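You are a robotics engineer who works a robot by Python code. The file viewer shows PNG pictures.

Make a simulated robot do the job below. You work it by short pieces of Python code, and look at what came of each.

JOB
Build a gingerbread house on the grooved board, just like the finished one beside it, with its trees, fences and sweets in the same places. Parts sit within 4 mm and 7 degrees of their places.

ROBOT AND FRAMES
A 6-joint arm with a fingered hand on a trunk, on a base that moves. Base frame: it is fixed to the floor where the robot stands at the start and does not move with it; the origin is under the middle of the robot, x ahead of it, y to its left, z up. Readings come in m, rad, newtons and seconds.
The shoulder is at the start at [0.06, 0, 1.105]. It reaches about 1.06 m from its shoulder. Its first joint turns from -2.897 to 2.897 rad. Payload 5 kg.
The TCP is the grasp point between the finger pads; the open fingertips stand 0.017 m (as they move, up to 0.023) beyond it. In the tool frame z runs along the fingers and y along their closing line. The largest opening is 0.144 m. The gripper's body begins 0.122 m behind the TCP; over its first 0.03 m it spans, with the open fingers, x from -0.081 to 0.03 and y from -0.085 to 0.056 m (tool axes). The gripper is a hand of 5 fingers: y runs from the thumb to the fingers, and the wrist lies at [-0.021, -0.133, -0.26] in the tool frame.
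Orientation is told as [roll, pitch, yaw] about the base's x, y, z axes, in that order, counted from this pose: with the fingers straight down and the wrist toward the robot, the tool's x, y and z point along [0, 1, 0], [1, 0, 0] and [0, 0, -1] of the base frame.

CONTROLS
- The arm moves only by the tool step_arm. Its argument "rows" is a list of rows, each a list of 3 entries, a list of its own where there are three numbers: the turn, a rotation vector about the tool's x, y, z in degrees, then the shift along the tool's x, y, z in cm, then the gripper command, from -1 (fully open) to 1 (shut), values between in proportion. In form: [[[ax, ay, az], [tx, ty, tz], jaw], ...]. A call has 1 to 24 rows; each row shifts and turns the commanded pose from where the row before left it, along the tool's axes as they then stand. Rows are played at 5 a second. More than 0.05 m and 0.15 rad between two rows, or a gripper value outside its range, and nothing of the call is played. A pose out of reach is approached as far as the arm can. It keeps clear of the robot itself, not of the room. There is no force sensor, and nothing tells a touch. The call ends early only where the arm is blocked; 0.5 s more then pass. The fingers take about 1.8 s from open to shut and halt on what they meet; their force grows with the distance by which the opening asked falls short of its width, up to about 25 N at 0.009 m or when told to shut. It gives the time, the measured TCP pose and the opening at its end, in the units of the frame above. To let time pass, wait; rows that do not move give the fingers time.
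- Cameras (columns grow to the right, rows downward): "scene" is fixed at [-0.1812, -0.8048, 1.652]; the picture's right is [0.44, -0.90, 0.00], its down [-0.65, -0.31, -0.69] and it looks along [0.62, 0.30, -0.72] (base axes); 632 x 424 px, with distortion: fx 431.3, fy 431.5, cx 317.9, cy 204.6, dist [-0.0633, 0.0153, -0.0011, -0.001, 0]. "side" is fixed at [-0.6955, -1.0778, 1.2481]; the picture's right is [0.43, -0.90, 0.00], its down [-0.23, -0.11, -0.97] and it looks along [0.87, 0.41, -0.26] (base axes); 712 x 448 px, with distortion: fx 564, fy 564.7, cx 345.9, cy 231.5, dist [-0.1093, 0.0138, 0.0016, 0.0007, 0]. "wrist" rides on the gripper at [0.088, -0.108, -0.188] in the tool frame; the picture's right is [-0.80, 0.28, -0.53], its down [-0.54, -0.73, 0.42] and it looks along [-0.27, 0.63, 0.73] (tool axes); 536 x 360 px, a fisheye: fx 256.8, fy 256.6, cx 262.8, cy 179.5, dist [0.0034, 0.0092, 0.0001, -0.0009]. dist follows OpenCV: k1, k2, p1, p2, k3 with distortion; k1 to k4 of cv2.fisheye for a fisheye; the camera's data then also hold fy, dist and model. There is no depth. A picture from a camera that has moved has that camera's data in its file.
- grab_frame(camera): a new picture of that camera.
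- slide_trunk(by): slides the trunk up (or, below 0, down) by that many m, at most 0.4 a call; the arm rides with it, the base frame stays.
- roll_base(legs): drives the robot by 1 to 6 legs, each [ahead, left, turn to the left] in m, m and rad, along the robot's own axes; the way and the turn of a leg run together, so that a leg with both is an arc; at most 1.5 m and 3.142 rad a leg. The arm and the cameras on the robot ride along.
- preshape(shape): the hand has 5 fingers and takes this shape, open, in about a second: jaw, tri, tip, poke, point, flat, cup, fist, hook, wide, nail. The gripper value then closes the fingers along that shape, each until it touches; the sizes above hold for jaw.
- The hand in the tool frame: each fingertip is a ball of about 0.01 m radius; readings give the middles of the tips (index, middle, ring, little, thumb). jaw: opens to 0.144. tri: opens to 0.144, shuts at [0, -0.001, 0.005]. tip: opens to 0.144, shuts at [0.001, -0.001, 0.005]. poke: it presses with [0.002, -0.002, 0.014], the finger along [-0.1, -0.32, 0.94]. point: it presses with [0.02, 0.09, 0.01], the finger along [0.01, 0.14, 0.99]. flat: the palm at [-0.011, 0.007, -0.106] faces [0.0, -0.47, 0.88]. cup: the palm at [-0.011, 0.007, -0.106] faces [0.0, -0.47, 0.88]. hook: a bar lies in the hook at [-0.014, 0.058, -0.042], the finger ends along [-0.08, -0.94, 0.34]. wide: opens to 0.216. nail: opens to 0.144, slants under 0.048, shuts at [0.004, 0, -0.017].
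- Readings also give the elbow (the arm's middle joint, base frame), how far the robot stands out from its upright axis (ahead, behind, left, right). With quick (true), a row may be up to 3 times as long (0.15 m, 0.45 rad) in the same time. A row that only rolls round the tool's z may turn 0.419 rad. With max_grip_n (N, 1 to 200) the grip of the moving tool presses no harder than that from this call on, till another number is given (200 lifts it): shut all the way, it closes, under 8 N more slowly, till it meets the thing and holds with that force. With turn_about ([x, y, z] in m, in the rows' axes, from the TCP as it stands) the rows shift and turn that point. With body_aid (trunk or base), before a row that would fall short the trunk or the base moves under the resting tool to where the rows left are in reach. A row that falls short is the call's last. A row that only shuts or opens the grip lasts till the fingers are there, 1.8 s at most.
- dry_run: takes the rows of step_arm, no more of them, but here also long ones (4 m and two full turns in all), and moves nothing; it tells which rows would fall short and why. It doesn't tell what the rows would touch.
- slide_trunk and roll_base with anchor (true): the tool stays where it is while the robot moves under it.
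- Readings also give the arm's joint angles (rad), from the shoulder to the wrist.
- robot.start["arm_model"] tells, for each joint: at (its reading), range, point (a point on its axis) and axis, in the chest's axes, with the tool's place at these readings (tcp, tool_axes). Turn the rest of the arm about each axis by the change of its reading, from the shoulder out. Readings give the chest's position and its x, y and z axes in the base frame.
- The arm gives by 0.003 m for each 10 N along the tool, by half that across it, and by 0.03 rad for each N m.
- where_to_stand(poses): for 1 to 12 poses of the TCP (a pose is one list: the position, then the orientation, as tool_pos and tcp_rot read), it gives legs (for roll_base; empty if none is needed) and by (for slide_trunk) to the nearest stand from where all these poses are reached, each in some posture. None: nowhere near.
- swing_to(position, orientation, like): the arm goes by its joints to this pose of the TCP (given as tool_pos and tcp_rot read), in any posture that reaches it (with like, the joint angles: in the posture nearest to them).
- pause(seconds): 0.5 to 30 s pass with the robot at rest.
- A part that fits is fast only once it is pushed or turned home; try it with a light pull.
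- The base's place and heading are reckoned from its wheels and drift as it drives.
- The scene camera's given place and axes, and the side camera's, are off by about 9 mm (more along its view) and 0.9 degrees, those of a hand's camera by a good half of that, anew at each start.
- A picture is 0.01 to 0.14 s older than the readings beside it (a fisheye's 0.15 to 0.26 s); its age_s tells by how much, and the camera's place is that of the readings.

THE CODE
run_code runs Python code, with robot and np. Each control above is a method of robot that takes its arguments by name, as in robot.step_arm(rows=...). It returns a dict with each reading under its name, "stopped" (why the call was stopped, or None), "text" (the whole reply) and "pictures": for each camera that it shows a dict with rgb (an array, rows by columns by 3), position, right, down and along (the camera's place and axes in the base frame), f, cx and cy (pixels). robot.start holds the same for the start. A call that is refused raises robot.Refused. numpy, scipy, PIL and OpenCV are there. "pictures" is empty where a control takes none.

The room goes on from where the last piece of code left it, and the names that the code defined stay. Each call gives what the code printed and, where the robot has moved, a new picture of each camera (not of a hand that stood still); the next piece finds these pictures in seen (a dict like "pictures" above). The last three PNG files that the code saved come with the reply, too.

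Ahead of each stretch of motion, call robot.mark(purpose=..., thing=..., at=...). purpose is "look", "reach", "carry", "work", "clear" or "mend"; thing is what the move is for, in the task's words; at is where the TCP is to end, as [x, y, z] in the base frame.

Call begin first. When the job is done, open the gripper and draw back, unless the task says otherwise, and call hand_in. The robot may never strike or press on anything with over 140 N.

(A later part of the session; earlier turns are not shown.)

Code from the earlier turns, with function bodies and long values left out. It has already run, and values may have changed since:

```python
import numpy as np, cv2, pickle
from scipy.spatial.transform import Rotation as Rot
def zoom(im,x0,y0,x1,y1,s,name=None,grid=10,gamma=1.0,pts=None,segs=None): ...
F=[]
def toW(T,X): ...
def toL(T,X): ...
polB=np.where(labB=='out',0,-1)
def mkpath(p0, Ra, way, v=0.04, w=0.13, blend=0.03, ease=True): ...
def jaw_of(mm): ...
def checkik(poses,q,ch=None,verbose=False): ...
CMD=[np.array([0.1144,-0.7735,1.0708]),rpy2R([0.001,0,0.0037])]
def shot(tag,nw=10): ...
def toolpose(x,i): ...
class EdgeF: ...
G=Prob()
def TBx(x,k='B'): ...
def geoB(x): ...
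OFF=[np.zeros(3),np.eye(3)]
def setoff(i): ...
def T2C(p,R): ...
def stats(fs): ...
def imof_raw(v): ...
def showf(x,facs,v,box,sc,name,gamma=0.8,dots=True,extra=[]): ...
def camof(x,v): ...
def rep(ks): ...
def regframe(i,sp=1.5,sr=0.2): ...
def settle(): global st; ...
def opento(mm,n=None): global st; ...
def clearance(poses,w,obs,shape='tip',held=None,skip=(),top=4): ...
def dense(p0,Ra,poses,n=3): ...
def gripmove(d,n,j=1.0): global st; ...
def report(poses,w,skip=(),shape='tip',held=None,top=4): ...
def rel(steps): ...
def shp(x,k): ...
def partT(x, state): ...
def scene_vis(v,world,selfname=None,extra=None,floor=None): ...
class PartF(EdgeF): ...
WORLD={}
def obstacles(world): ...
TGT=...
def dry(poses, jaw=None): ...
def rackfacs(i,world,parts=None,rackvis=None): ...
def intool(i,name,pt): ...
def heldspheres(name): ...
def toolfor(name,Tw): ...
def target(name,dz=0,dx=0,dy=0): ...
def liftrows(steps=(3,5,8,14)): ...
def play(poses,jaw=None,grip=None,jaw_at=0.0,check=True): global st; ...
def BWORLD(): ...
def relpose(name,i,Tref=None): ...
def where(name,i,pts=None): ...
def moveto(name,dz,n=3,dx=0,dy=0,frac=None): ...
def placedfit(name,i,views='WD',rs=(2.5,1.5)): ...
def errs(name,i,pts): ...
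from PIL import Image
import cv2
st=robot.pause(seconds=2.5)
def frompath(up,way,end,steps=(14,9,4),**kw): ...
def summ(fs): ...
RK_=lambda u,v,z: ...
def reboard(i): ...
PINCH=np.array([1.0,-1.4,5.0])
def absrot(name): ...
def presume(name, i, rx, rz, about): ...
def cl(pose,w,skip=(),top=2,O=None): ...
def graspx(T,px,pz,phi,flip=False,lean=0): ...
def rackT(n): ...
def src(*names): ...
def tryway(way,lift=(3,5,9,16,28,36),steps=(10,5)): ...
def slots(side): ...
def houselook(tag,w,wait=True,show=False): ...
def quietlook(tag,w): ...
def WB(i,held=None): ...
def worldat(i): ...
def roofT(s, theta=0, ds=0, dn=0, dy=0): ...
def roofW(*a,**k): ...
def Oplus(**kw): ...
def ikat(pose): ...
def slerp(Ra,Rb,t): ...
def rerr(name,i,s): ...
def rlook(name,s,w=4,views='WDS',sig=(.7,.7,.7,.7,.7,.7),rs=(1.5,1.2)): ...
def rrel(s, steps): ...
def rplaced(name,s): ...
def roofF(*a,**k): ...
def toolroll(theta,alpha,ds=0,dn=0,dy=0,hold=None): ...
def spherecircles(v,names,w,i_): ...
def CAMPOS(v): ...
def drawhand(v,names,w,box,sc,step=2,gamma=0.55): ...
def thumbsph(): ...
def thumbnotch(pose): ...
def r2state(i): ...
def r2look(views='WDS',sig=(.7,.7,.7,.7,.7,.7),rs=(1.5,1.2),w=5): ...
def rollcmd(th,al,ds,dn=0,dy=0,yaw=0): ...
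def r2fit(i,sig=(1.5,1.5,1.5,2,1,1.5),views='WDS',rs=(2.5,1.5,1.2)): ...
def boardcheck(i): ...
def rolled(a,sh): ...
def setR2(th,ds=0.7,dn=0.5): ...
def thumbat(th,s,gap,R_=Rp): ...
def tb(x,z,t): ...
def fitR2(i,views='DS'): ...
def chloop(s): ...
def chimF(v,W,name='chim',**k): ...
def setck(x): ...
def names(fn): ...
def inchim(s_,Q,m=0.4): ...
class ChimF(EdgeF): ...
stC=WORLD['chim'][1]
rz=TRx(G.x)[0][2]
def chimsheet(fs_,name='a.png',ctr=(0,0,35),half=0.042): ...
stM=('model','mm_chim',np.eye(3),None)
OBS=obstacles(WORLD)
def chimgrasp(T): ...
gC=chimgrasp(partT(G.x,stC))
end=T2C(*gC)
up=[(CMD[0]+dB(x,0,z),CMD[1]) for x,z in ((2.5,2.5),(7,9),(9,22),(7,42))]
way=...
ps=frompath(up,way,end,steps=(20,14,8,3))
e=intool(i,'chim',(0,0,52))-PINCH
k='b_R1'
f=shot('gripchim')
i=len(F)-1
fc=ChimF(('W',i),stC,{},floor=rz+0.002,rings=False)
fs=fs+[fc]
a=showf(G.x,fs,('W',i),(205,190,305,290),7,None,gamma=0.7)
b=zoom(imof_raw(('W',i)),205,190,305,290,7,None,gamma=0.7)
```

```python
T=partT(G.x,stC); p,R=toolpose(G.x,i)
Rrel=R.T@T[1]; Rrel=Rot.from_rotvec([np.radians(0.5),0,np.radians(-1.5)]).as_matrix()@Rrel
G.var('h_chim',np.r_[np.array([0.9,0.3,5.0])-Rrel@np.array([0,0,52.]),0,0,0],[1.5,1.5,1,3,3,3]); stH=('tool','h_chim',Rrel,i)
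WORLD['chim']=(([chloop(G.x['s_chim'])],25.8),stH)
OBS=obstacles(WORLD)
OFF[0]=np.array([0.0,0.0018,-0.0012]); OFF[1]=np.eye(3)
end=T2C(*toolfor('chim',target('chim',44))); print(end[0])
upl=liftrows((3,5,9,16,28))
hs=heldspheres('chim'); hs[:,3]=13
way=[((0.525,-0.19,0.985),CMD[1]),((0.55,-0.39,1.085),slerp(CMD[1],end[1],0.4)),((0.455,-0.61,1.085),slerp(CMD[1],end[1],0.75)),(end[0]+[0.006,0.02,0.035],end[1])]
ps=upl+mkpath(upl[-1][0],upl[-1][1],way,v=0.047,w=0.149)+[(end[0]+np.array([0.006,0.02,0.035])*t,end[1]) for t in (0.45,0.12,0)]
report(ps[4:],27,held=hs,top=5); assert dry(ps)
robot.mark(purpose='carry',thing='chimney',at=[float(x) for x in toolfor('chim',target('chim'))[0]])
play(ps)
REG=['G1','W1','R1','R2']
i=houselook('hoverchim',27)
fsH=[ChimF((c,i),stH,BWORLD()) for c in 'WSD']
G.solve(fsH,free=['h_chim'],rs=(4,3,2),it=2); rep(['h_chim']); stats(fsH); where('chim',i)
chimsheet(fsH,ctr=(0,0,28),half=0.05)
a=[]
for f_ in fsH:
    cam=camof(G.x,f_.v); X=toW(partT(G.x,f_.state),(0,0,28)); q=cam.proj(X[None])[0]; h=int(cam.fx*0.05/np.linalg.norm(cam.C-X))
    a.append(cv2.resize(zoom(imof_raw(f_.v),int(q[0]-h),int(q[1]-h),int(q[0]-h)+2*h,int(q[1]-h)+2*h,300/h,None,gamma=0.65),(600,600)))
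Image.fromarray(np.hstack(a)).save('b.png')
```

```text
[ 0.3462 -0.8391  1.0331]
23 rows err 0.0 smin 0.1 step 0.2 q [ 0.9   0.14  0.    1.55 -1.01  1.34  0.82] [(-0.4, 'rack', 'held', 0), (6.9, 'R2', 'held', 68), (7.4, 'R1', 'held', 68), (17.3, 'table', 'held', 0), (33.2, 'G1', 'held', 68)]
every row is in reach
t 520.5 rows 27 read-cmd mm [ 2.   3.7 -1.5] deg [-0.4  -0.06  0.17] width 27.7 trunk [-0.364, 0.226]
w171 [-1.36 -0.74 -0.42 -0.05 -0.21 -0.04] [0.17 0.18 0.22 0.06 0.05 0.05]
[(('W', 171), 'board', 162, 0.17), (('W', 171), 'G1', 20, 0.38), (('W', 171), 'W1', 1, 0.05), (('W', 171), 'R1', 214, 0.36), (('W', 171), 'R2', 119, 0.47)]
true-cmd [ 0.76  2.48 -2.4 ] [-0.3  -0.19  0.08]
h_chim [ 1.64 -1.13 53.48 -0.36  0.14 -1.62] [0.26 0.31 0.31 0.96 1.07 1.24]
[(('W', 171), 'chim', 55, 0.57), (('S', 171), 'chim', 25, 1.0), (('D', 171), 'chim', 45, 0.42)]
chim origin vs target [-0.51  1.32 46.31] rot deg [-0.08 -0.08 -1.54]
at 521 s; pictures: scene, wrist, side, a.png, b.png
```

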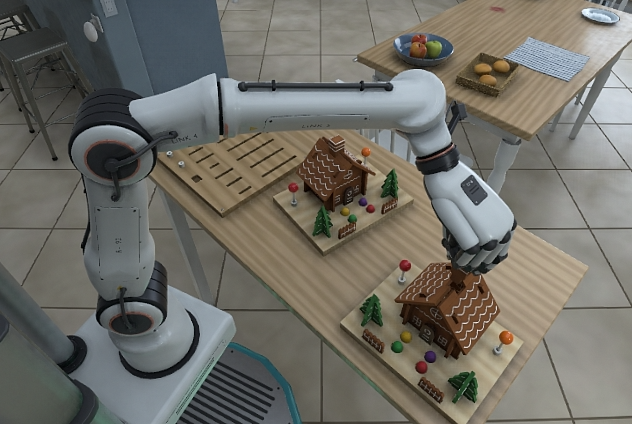

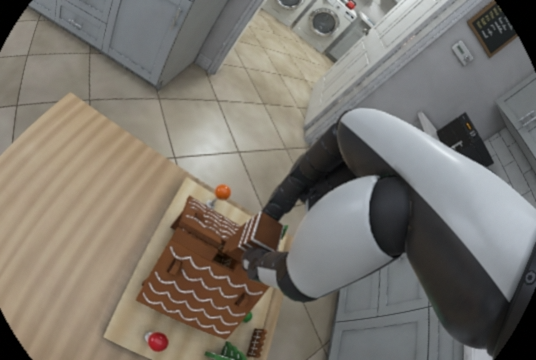

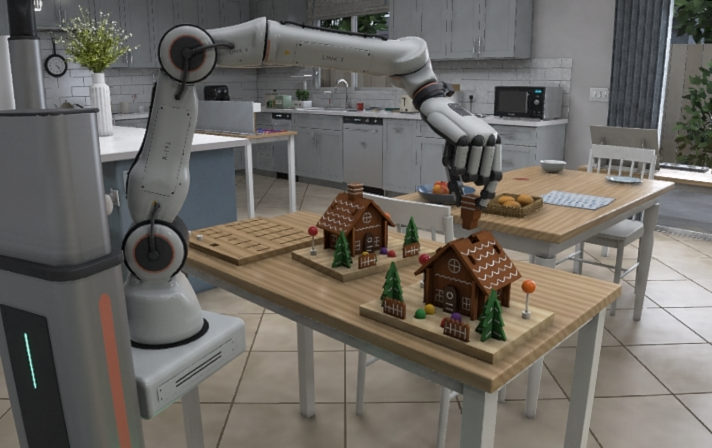

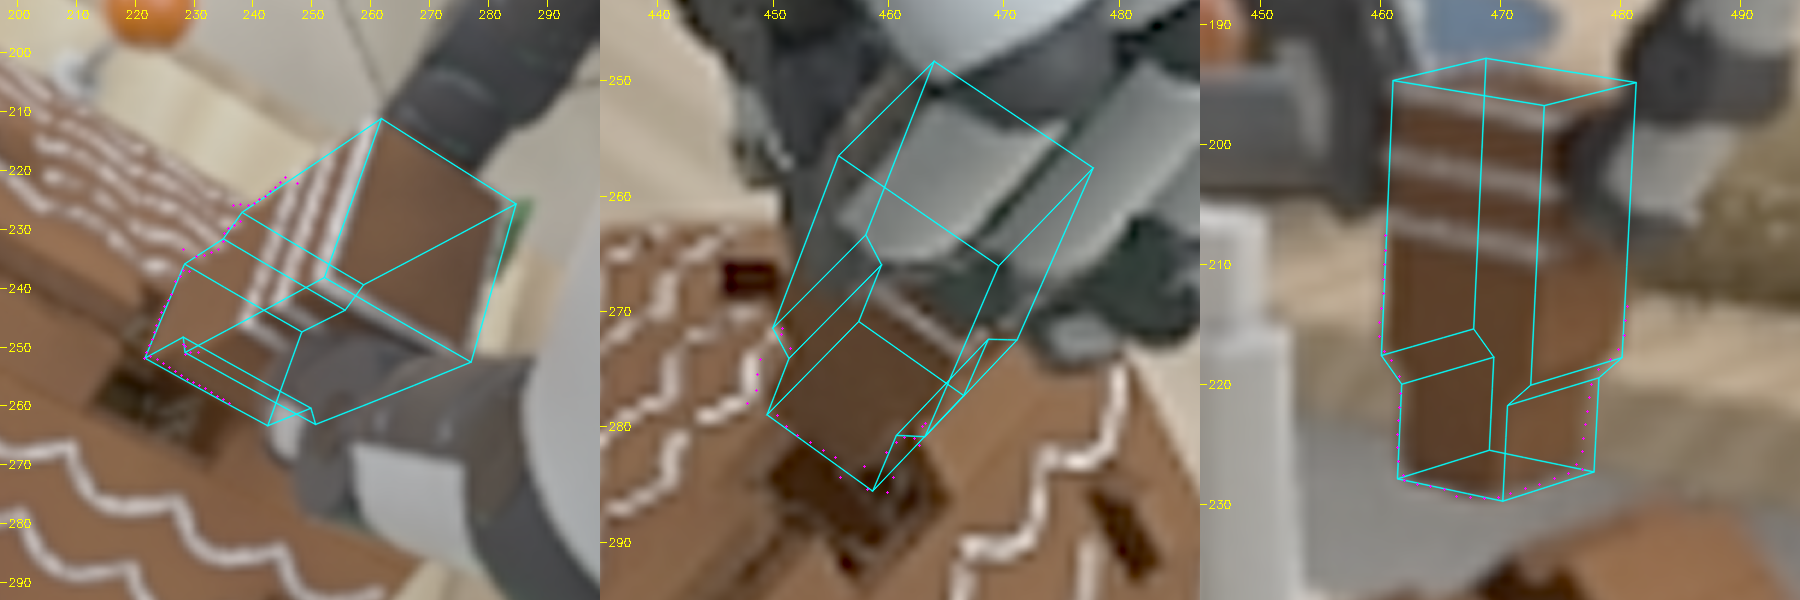

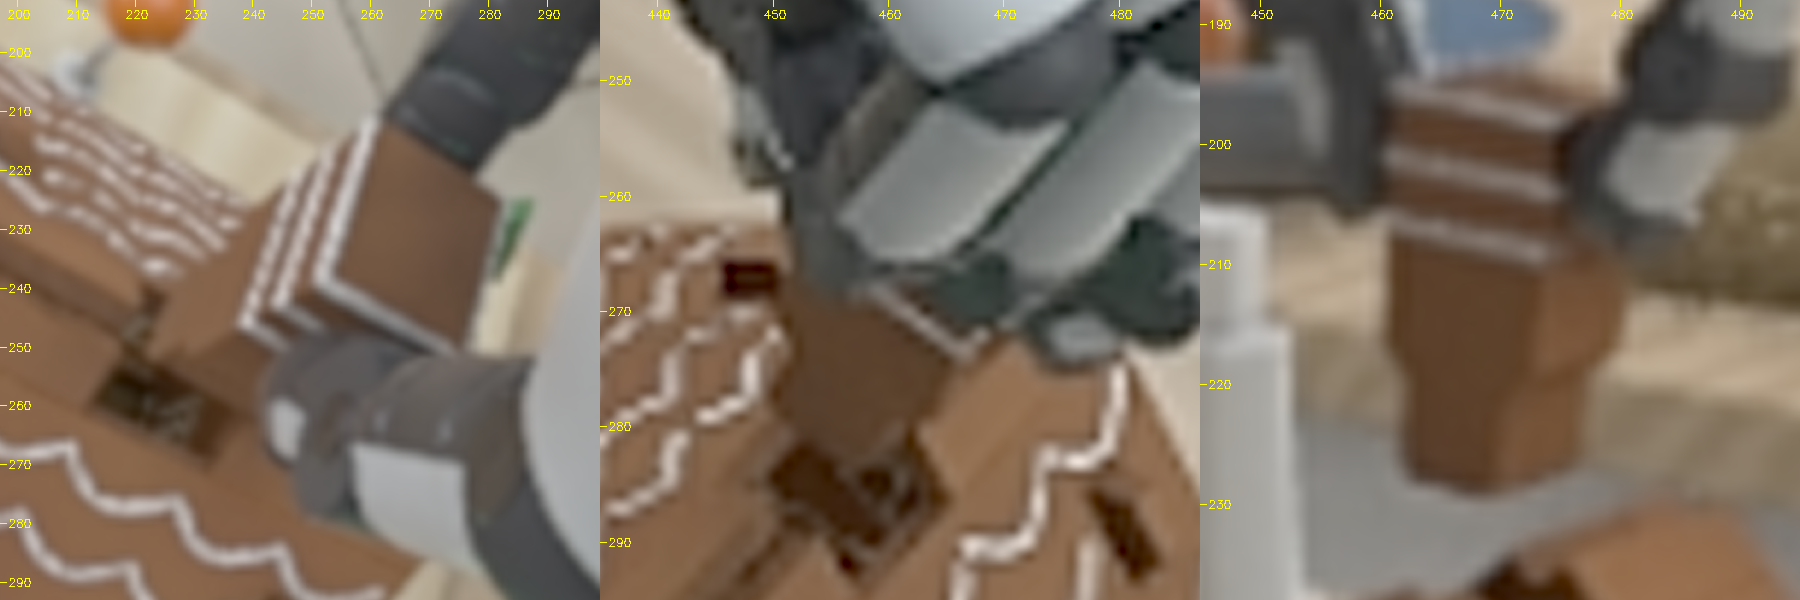

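```python
from scipy.ndimage import map_coordinates
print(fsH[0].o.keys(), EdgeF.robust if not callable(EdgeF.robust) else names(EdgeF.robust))
G.var('s_ring',[1.0,11.0,21.5,0.3,0.3,0.3],[1.5,2,2,1,1,1])
class RingF(ChimF):
    def __init__(s,v,state,world):
        ChimF.__init__(s,v,state,world); s.keys=s.keys+['s_ring']; s.sig=0.3; s.name='ring'
    def pts(s,x):
        a,t,H=x['s_chim'][:3]; t=t/2; r=x['s_ring']; P=[];D=[];N=[]
        for k in range(3):
            z=H-r[k]
            for u in np.linspace(-0.72,0.72,9):
                P+=[(u*a,-t-r[4],z),(u*a,t+r[5],z),(-a-r[3],u*t,z)]; D+=[(1,0,0),(1,0,0),(0,1,0)]; N+=[(0,-1,0,k),(0,1,0,k),(-1,0,0,k)]
        return np.array(P),np.array(D,float),np.array(N,float)
    def update(s,x,r):
        P,D,N=s.pts(x); T=partT(x,s.state); cam=camof(x,s.v); X=toW(T,P); C=toL(T,cam.C); uv=cam.proj(X); d=cam.proj(toW(T,P+D))-uv; d/=np.linalg.norm(d,axis=1)[:,None]; n=np.c_[-d[:,1],d[:,0]]
        u=C-P; u/=np.linalg.norm(u,axis=1)[:,None]; ok=((u*N[:,:3]).sum(1)>0.2)
        ok&=scene_vis(s.v,{k:w for k,w in s.world.items() if k!='chim'},None,None)(X,uv,np.zeros(len(X),int))
        im=imof_raw(s.v)[:,:,2].astype(float); ts=np.arange(-3.5,3.51,0.25); sel=[];ob=[]
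        for j in np.where(ok)[0]:
            pr=np.mean([map_coordinates(im,[(uv[j,1]+ts*n[j,1]+e_*d[j,1]),(uv[j,0]+ts*n[j,0]+e_*d[j,0])],order=3,mode='nearest') for e_ in(-0.7,0,0.7)],0)
            c=[k for k in range(4,len(ts)-4) if pr[k]>=pr[k-1] and pr[k]>pr[k+1] and abs(ts[k])<=r and pr[k]-max(pr[max(k-9,0):k].min(),pr[k:k+10].min())>18]
            if not c: continue
            k=min(c,key=lambda k:abs(ts[k])); t_=ts[k]+0.25*0.5*(pr[k-1]-pr[k+1])/(pr[k-1]-2*pr[k]+pr[k+1]); sel.append(j); ob.append(uv[j]+t_*n[j])
        s.sel=np.array(sel,int); s.ob=np.array(ob).reshape(-1,2); s.n=n[s.sel]
    def res(s,x):
        if len(s.sel)==0: return np.zeros(0)
        uv=camof(x,s.v).proj(toW(partT(x,s.state),s.pts(x)[0][s.sel])); return ((uv-s.ob)*s.n).sum(1)/s.sig
    def draw(s,x):
        sg,_=EdgeF.draw(ChimF0(s),x) if False else ([],None)
        P=s.pts(x)[0]; uv=camof(x,s.v).proj(toW(partT(x,s.state),P))
        return [],list(s.ob)
class Fast: pass
import functools
_mc=map_coordinates
def map_coordinates(im,co,order=3,mode='nearest'): return _mc(im,co,order=1,mode=mode)
G.x['s_chim']=np.array([14.1,25.8,61.0,9.3,14.5,19]); G.pr['s_chim']=(G.x['s_chim'].copy(),np.array([.4,.4,2.5,1,2.5,2.5]))
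G.var('r_chim',[30.55,160.35,-8.5,0,0,0],[1,1,3,0.2,0.2,1]); G.pr['h_chim']=(G.x['h_chim'].copy(),np.array([2,2,3,3,3,3.]))
rv=[('W',j) for j in (85,102,126,143,144,153,169)]+[('S',160),('D',160)]
allf=[ChimF(v,stC,{},floor=rz+0.002) for v in rv]+[RingF(v,stC,{}) for v in rv]+[ChimF((c,i),stH,BWORLD(),crease=(c=='D')) for c in 'WD']+[RingF((c,i),stH,BWORLD()) for c in 'WD']
G.solve(allf,free=['r_chim','h_chim'],rs=(2.5,2),it=2)
G.solve(allf,free=['r_chim','h_chim','s_chim','s_ring'],rs=(2,1.5,1.2),it=2); rep(['r_chim','h_chim','s_chim','s_ring']); stats(allf); where('chim',i)
def chimview(fs_,name,half=0.05,ctr=(0,0,28)):
    ims=[]
    for v in dict.fromkeys(f.v for f in fs_):
        f=[g for g in fs_ if g.v==v]; cam=camof(G.x,v); X=toW(partT(G.x,f[0].state),ctr); q=cam.proj(X[None])[0]; h=int(cam.fx*half/np.linalg.norm(cam.C-X))
        ims.append(cv2.resize(showf(G.x,f,v,(int(q[0]-h),int(q[1]-h),int(q[0]-h)+2*h,int(q[1]-h)+2*h),350/h,None,gamma=0.65),(700,700)))
    Image.fromarray(np.hstack(ims)).save(name)
chimview(allf[-4:],'a.png')
```

```text
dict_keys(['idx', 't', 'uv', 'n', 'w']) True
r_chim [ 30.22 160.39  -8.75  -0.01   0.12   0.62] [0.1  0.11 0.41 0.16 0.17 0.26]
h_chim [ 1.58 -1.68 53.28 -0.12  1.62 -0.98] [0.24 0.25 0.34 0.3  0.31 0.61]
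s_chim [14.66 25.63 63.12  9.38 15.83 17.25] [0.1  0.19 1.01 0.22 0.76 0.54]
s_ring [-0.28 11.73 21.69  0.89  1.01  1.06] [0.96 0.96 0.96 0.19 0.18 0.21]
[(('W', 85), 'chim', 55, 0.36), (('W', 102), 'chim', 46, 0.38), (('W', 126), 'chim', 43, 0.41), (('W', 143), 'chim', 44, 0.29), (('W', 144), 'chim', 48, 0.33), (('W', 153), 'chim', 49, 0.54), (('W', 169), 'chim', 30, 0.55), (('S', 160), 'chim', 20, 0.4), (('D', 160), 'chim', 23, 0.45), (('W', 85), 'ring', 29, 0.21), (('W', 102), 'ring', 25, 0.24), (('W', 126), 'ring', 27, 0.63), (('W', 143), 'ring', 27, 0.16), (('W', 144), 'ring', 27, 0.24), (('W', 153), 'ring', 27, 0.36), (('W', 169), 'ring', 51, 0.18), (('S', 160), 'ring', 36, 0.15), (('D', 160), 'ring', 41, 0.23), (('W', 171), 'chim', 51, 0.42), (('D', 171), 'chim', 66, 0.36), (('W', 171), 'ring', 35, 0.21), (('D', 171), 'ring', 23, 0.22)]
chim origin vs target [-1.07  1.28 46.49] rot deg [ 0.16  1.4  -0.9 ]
at 521 s; pictures: a.png
```

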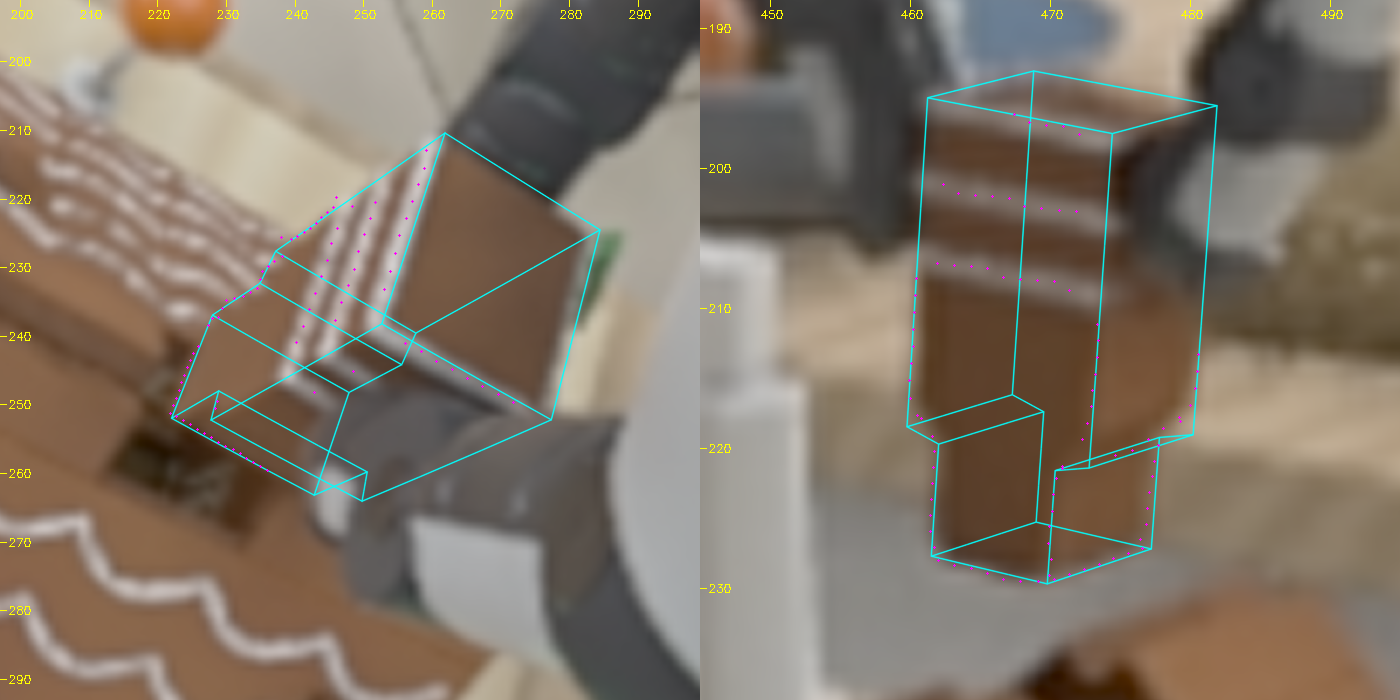

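```python
W=BWORLD(); W0={k:v for k,v in W.items() if k!='chim'}
def regfacs(j,Wd,parts):
    v=('W',j); return [EdgeF(v,['B','bd'],geoB,scene_vis(v,Wd,None,lambda X,uv,idx:idx<4),pol=polB,name='board')]+[PartF(v,n,Wd) for n in parts]
WORLD['chim']=(([chloop(G.x['s_chim'])],float(G.x['s_chim'][1])),stH); W=BWORLD()
fsN=regfacs(171,W,['R1','R2'])+regfacs(168,W0,['R1','R2'])+[PartF((c,169),n,W0) for c in 'SD' for n in('R1','R2')]
for n in('R1','R2'): G.pr['b_'+n]=(G.x['b_'+n].copy(),np.array([1,1,1,.5,.5,.5]))
G.pr['s_roof']=(G.x['s_roof'].copy(),np.array([.4,.4,.5,.5,.01,.01,.01,.01]))
G.solve(fsN,free=['b_R1','b_R2','w171','w168','s_roof'],rs=(2,1.5,1.2),it=2); rep(['b_R1','b_R2','w171','w168','s_roof']); stats(fsN)
def notch():
    s_=shp(G.x,'roof'); out={}
    for n in('R1','R2'):
        T=partT(G.x,WORLD[n][1]); q=toL(TBx(G.x),toW(T,np.array([[sx*s_['na'],y,z] for sx in(-1,1) for y,z in((-3.4,s_['H']),(3.4,s_['H']-s_['nd']),(-3.4,s_['H']-s_['nd']))]))); out[n]=q; print(n,np.round(q,1).tolist())
    return out
N_=notch(); setoff(171)
a=showf(G.x,fsN,('W',168),(205,250,285,330),9,None,gamma=0.6); b=showf(G.x,fsN,('W',171),(190,215,270,295),9,None,gamma=0.6)
a0=zoom(imof_raw(('W',168)),205,250,285,330,9,None,gamma=0.6); b0=zoom(imof_raw(('W',171)),190,215,270,295,9,None,gamma=0.6)
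Image.fromarray(np.vstack([np.hstack([a,b]),np.hstack([a0,b0])])).save('a.png')
```

```text
b_R1 [-82.44  35.97  59.48  -0.05   0.07  -0.12] [0.14 0.15 0.3  0.13 0.09 0.11]
b_R2 [81.32 35.44 59.78 -0.22  0.03 -0.03] [0.13 0.19 0.2  0.11 0.12 0.11]
w171 [-0.73 -0.44 -0.29 -0.06 -0.07 -0.07] [0.3  0.27 0.26 0.07 0.08 0.05]
w168 [ 0.69  0.2  -0.81 -0.08  0.06 -0.08] [0.2  0.15 0.23 0.06 0.09 0.04]
s_roof [ 64.   110.91  14.03  14.13  45.     4.2   31.43  52.  ] [0.08 0.2  0.13 0.18 0.01 0.01 0.01 0.01]
[(('W', 171), 'board', 161, 0.13), (('W', 171), 'R1', 218, 0.37), (('W', 171), 'R2', 96, 0.34), (('W', 168), 'board', 146, 0.15), (('W', 168), 'R1', 312, 0.31), (('W', 168), 'R2', 207, 0.36), (('S', 169), 'R1', 95, 0.32), (('S', 169), 'R2', 121, 0.3), (('D', 169), 'R1', 77, 0.21), (('D', 169), 'R2', 120, 0.28)]
R1 [[-6.3, 49.9, 140.2], [-11.5, 49.9, 125.4], [-16.3, 49.9, 130.2], [-6.4, 21.8, 140.2], [-11.6, 21.8, 125.4], [-16.4, 21.8, 130.3]]
R2 [[5.0, 21.5, 140.3], [10.2, 21.5, 125.5], [15.0, 21.5, 130.4], [5.0, 49.5, 140.3], [10.2, 49.5, 125.5], [15.0, 49.5, 130.4]]
true-cmd [ 1.39  2.78 -2.27] [-0.31 -0.06  0.06]
at 521 s; pictures: a.png
```

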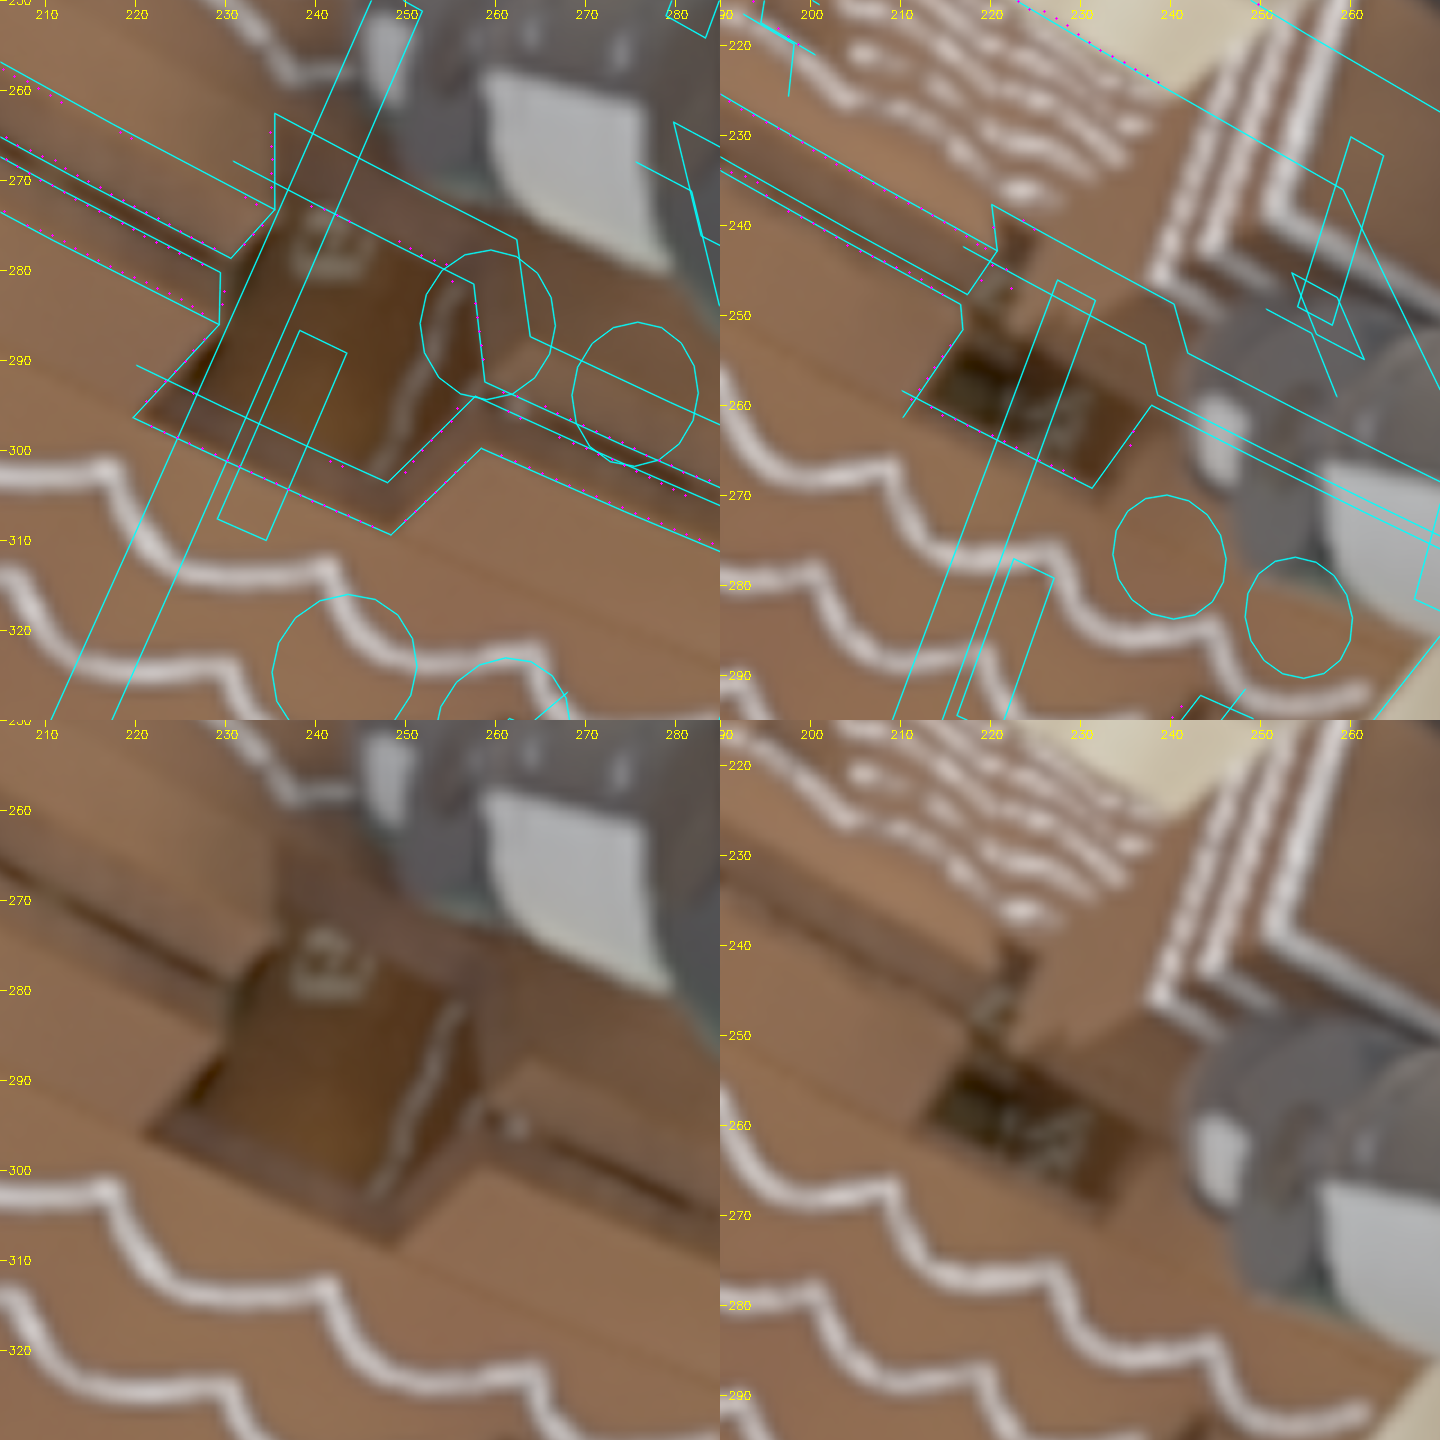

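```python
G.var('mm_chim',[-1,34,110,0,0,0],[3,3,4,.5,.5,1.5])
fsM=[RingF(v,stM,{}) for v in (('W',160),('W',161),('S',160),('D',160),('S',143),('D',143))]
G.solve(fsM,free=['mm_chim'],rs=(2.5,2,1.5),it=2); rep(['mm_chim']); stats(fsM)
TGT['chim']=(np.array([-0.65,35.65,110.0]),np.eye(3)); REG=['R1','R2']
def chimfit(i,sig=(1,1,1,1,1,1.),floor=None):
    G.pr['h_chim']=(G.x['h_chim'].copy(),np.array(sig,float)); W=BWORLD()
    fs=[ChimF((c,i),stH,W,crease=(c=='D'),floor=floor) for c in 'WD']+[RingF((c,i),stH,W) for c in 'WD']
    G.solve(fs,free=['h_chim'],rs=(1.8,1.3,1.2),it=2); F[i]['hf']=fs
    E=errs('chim',i,[(0,0,0),(0,0,52)]); print(i,'foot/pinch err',np.round(E,2).tolist(),'rot',np.round(relpose('chim',i)[2],1),'h',np.round(G.x['h_chim'],1),[(f.v[0],f.name,len(f.res(G.x)),round(float(np.sqrt(np.mean(f.res(G.x)**2))*f.sig),2)) for f in fs if len(f.res(G.x))]); return E
E=chimfit(171)
moveto('chim',32.5,n=3)
i=quietlook('chiml',27); E=chimfit(i); chimview(F[i]['hf'],'a.png')
```

```text
mm_chim [ -0.85  34.54 110.08   0.15  -0.06   0.42] [0.5  0.55 0.09 0.39 0.39 1.  ]
[(('W', 160), 'ring', 27, 0.36), (('W', 161), 'ring', 27, 0.37), (('S', 160), 'ring', 53, 0.09), (('D', 160), 'ring', 47, 0.23), (('S', 143), 'ring', 52, 0.1), (('D', 143), 'ring', 44, 0.22)]
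171 foot/pinch err [[-1.01, 1.05, 46.35], [0.23, 0.98, 46.33]] rot [ 0.1  1.4 -0.8] h [ 1.5 -1.5 53.6 -0.1  1.6 -0.9] [('W', 'chim', 50, 0.4), ('D', 'chim', 67, 0.36), ('W', 'ring', 35, 0.2), ('D', 'ring', 23, 0.22)]
t 522.0 rows 3 read-cmd mm [ 2.   1.  -0.4] deg [-0.04 -0.06  0.1 ] width 27.7 trunk [-0.364, 0.226]
reg [153, 212, 90] 0.27 [ 0.03  0.59 -0.8  -0.01 -0.07 -0.02]
172 foot/pinch err [[0.01, -0.09, 33.93], [0.33, -0.01, 33.93]] rot [-0.1  0.3  0.3] h [ 1.5 -1.6 53.5 -0.2  1.7 -0.6] [('W', 'chim', 45, 0.5), ('D', 'chim', 65, 0.41), ('W', 'ring', 35, 0.18), ('D', 'ring', 24, 0.21)]
at 522 s; pictures: scene, wrist, side, a.png
```

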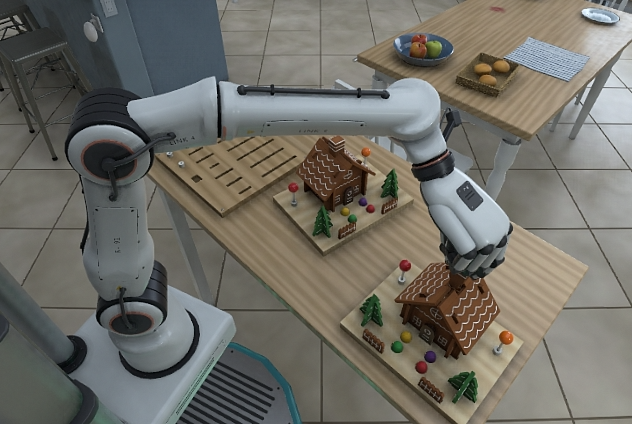

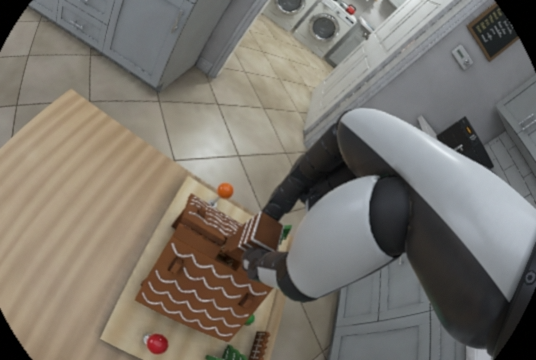

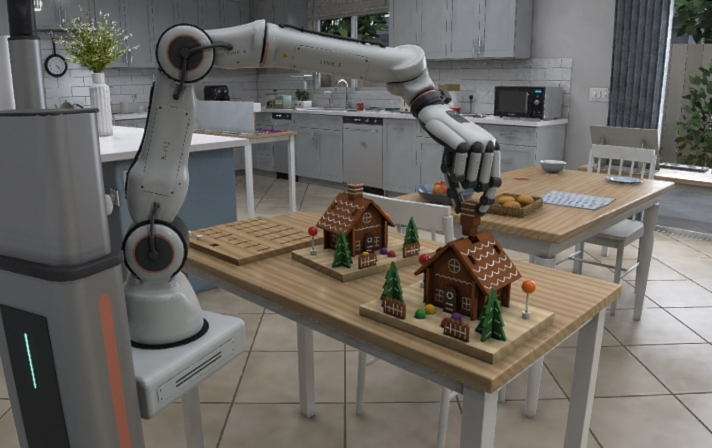

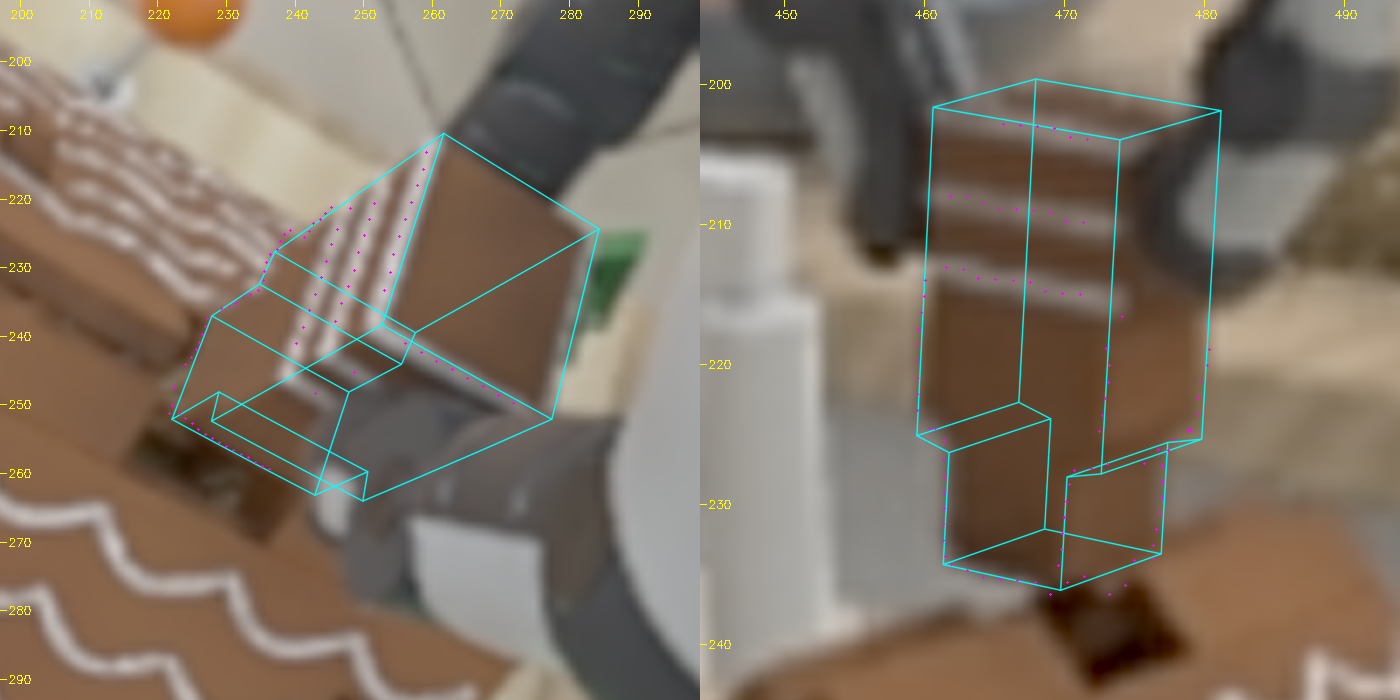

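```python
rel([(-0.1,0.05,z) for z in (-2.2,-5.2,-8.5)])
bz=G.x['B'][2]*1e-3
i=quietlook('chiml',27); E=chimfit(i,sig=(1,1,2,2,1,1.),floor=bz+0.142); chimview(F[i]['hf'],'a.png')
```

```text
t 523.5 rows 3 read-cmd mm [0.9 2.6 0.2] deg [-0.04 -0.06  0.1 ] width 27.7 trunk [-0.364, 0.226]
reg [154, 223, 88] 0.32 [ 0.51 -0.33 -0.95 -0.01 -0.06 -0.07]
173 foot/pinch err [[-0.18, -0.83, 25.91], [0.13, -0.47, 25.9]] rot [-0.4  0.3  0.5] h [ 1.2 -1.6 53.5 -0.5  1.7 -0.4] [('W', 'chim', 18, 0.49), ('D', 'chim', 44, 0.4), ('W', 'ring', 36, 0.15), ('D', 'ring', 24, 0.23)]
at 524 s; pictures: scene, wrist, side, a.png
```

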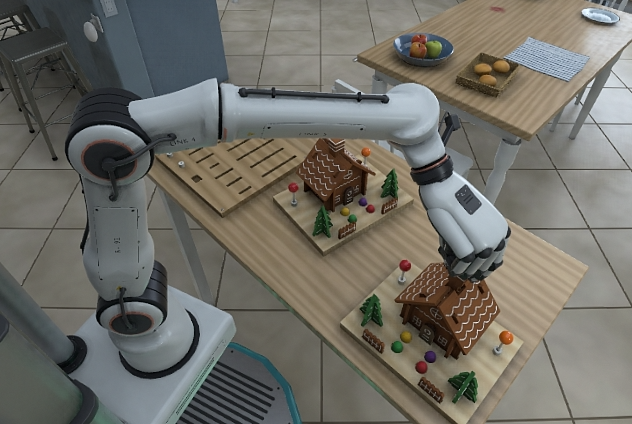

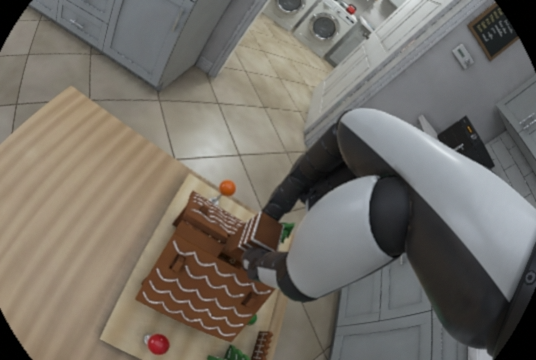

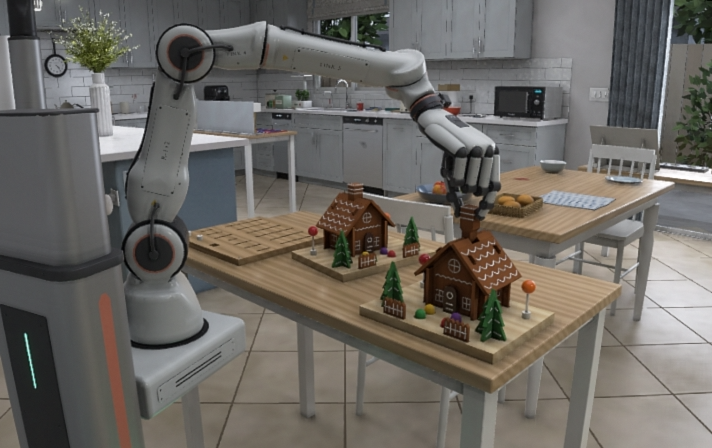

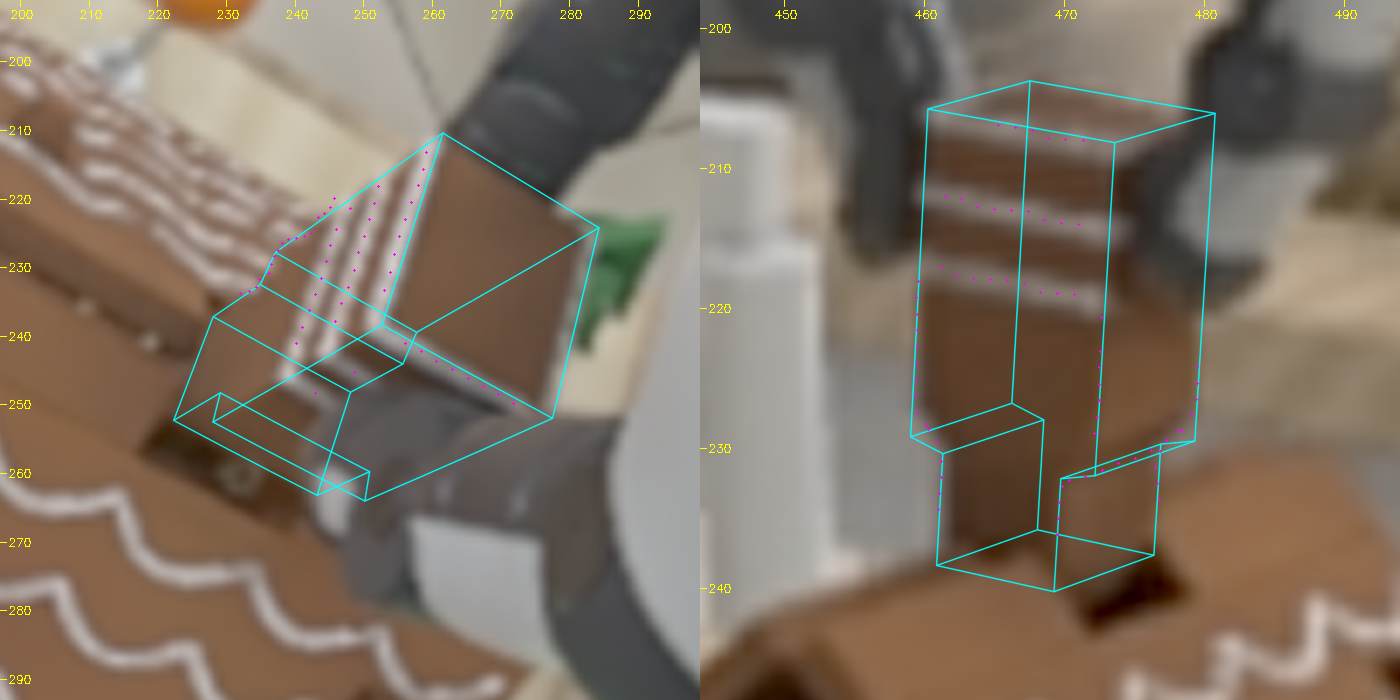

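```python
rel([(0.05,0.5,z) for z in (-3,-7.5,-12,-16.5,-20.5,-23)])
i=quietlook('chiml',27); E=chimfit(i,sig=(1,1,2,2,1,1.),floor=bz+0.142); chimview(F[i]['hf'],'a.png')
```

```text
t 525.4 rows 6 read-cmd mm [ 1.1  2.8 -0.3] deg [-0.04 -0.06  0.1 ] width 27.7 trunk [-0.364, 0.226]
reg [152, 224, 93] 0.33 [ 0.2  -0.6  -0.55  0.02 -0.07 -0.07]
174 foot/pinch err [[0.53, -0.39, 2.6], [0.95, 0.14, 2.6]] rot [-0.6  0.5  0.6] h [ 1.  -1.6 53.7 -0.6  1.8 -0.3] [('W', 'chim', 4, 0.79), ('D', 'chim', 9, 0.08), ('W', 'ring', 37, 0.14), ('D', 'ring', 24, 0.18)]
at 526 s; pictures: scene, wrist, side, a.png
```

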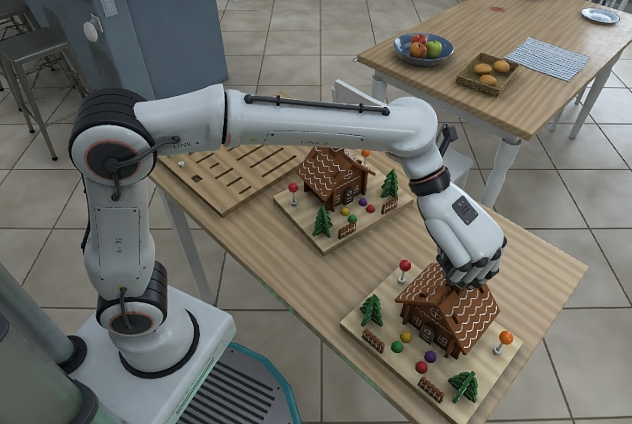

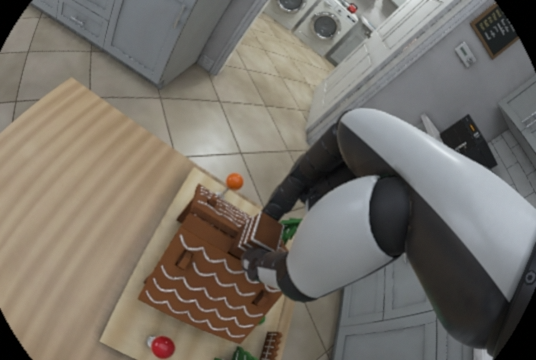

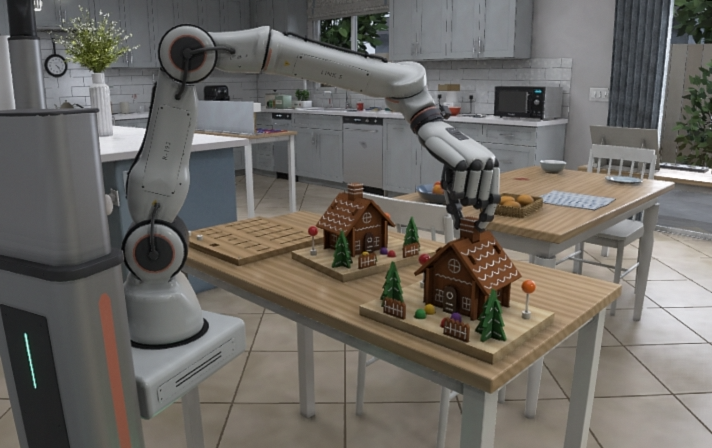

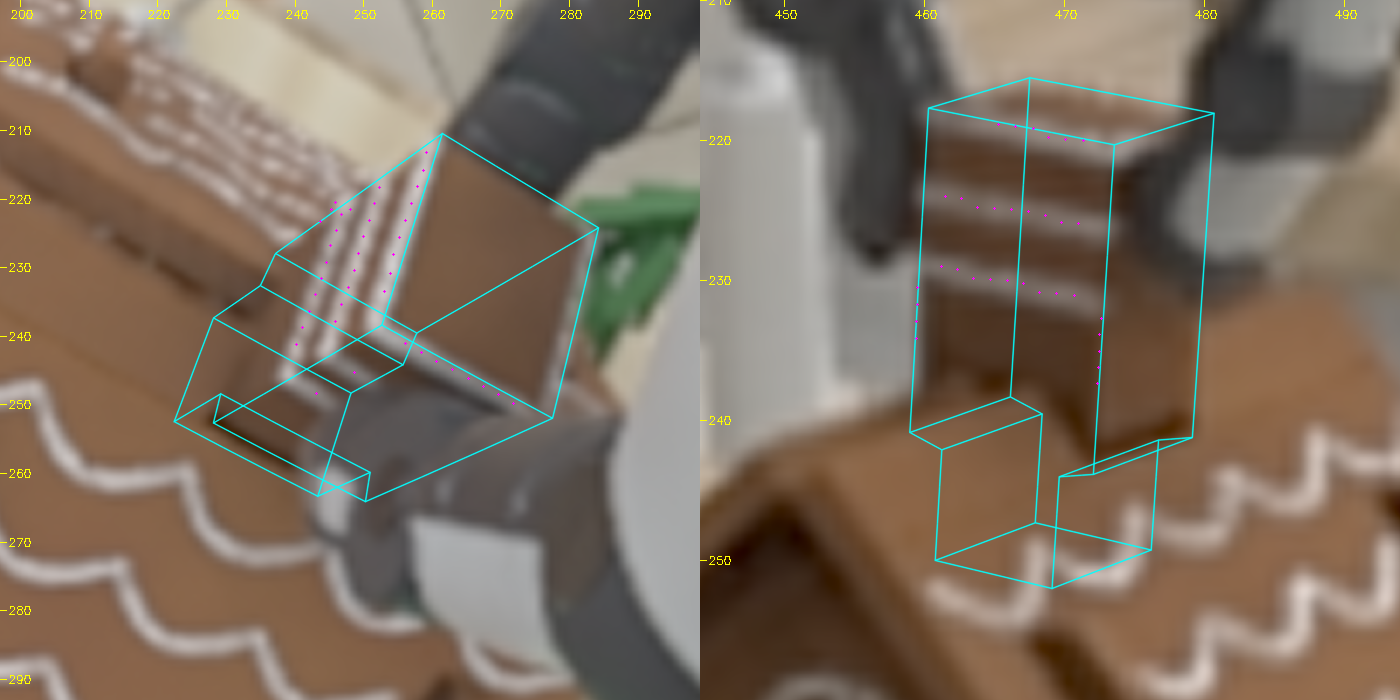

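```python
rel([(-0.6,0,-1.5),(-0.6,0,-2.5)])
robot.mark(purpose='clear',thing='chimney',at=[float(x) for x in CMD[0]+[0.03,0.12,0.11]])
opento(46)
G.var('b_chim',[-0.65,35.65,110,0,0,0],[1.5,1.5,2,2,2,2]); stB=('board','b_chim',np.eye(3),None); WORLD['chim']=(WORLD['chim'][0],stB)
i=quietlook('relchim',46); W=BWORLD()
fs=[ChimF((c,i),stB,W,crease=(c=='D'),floor=bz+0.142) for c in 'WD']+[RingF((c,i),stB,W) for c in 'WD']
G.solve(fs,free=['b_chim'],rs=(2,1.5,1.2),it=2); rep(['b_chim']); stats(fs); chimview(fs,'a.png'); print(np.round(np.array(st['fingertips'])[[0,4]]*1e3,1).tolist(), np.round(intool(i,'chim',(0,0,52)),1))
```

```text
t 526.5 rows 2 read-cmd mm [ 0.8  3.  -0.1] deg [-0.04 -0.06  0.1 ] width 27.7 trunk [-0.364, 0.226]
t 528.0 width 47.1 None
reg [147, 217, 96] 0.32 [ 0.22 -0.83 -0.7  -0.05 -0.06  0.02]
b_chim [ -0.1   35.75 108.87  -0.03  -0.84   0.28] [0.54 0.55 0.22 0.5  0.5  0.61]
[(('W', 175), 'chim', 3, 0.56), (('D', 175), 'chim', 5, 0.28), (('W', 175), 'ring', 54, 0.13), (('D', 175), 'ring', 25, 0.2)]
[[-0.4, 33.3, 6.3], [-1.3, -33.8, 4.1]] [1.  1.4 3.3]
at 529 s; pictures: scene, wrist, side, a.png
```

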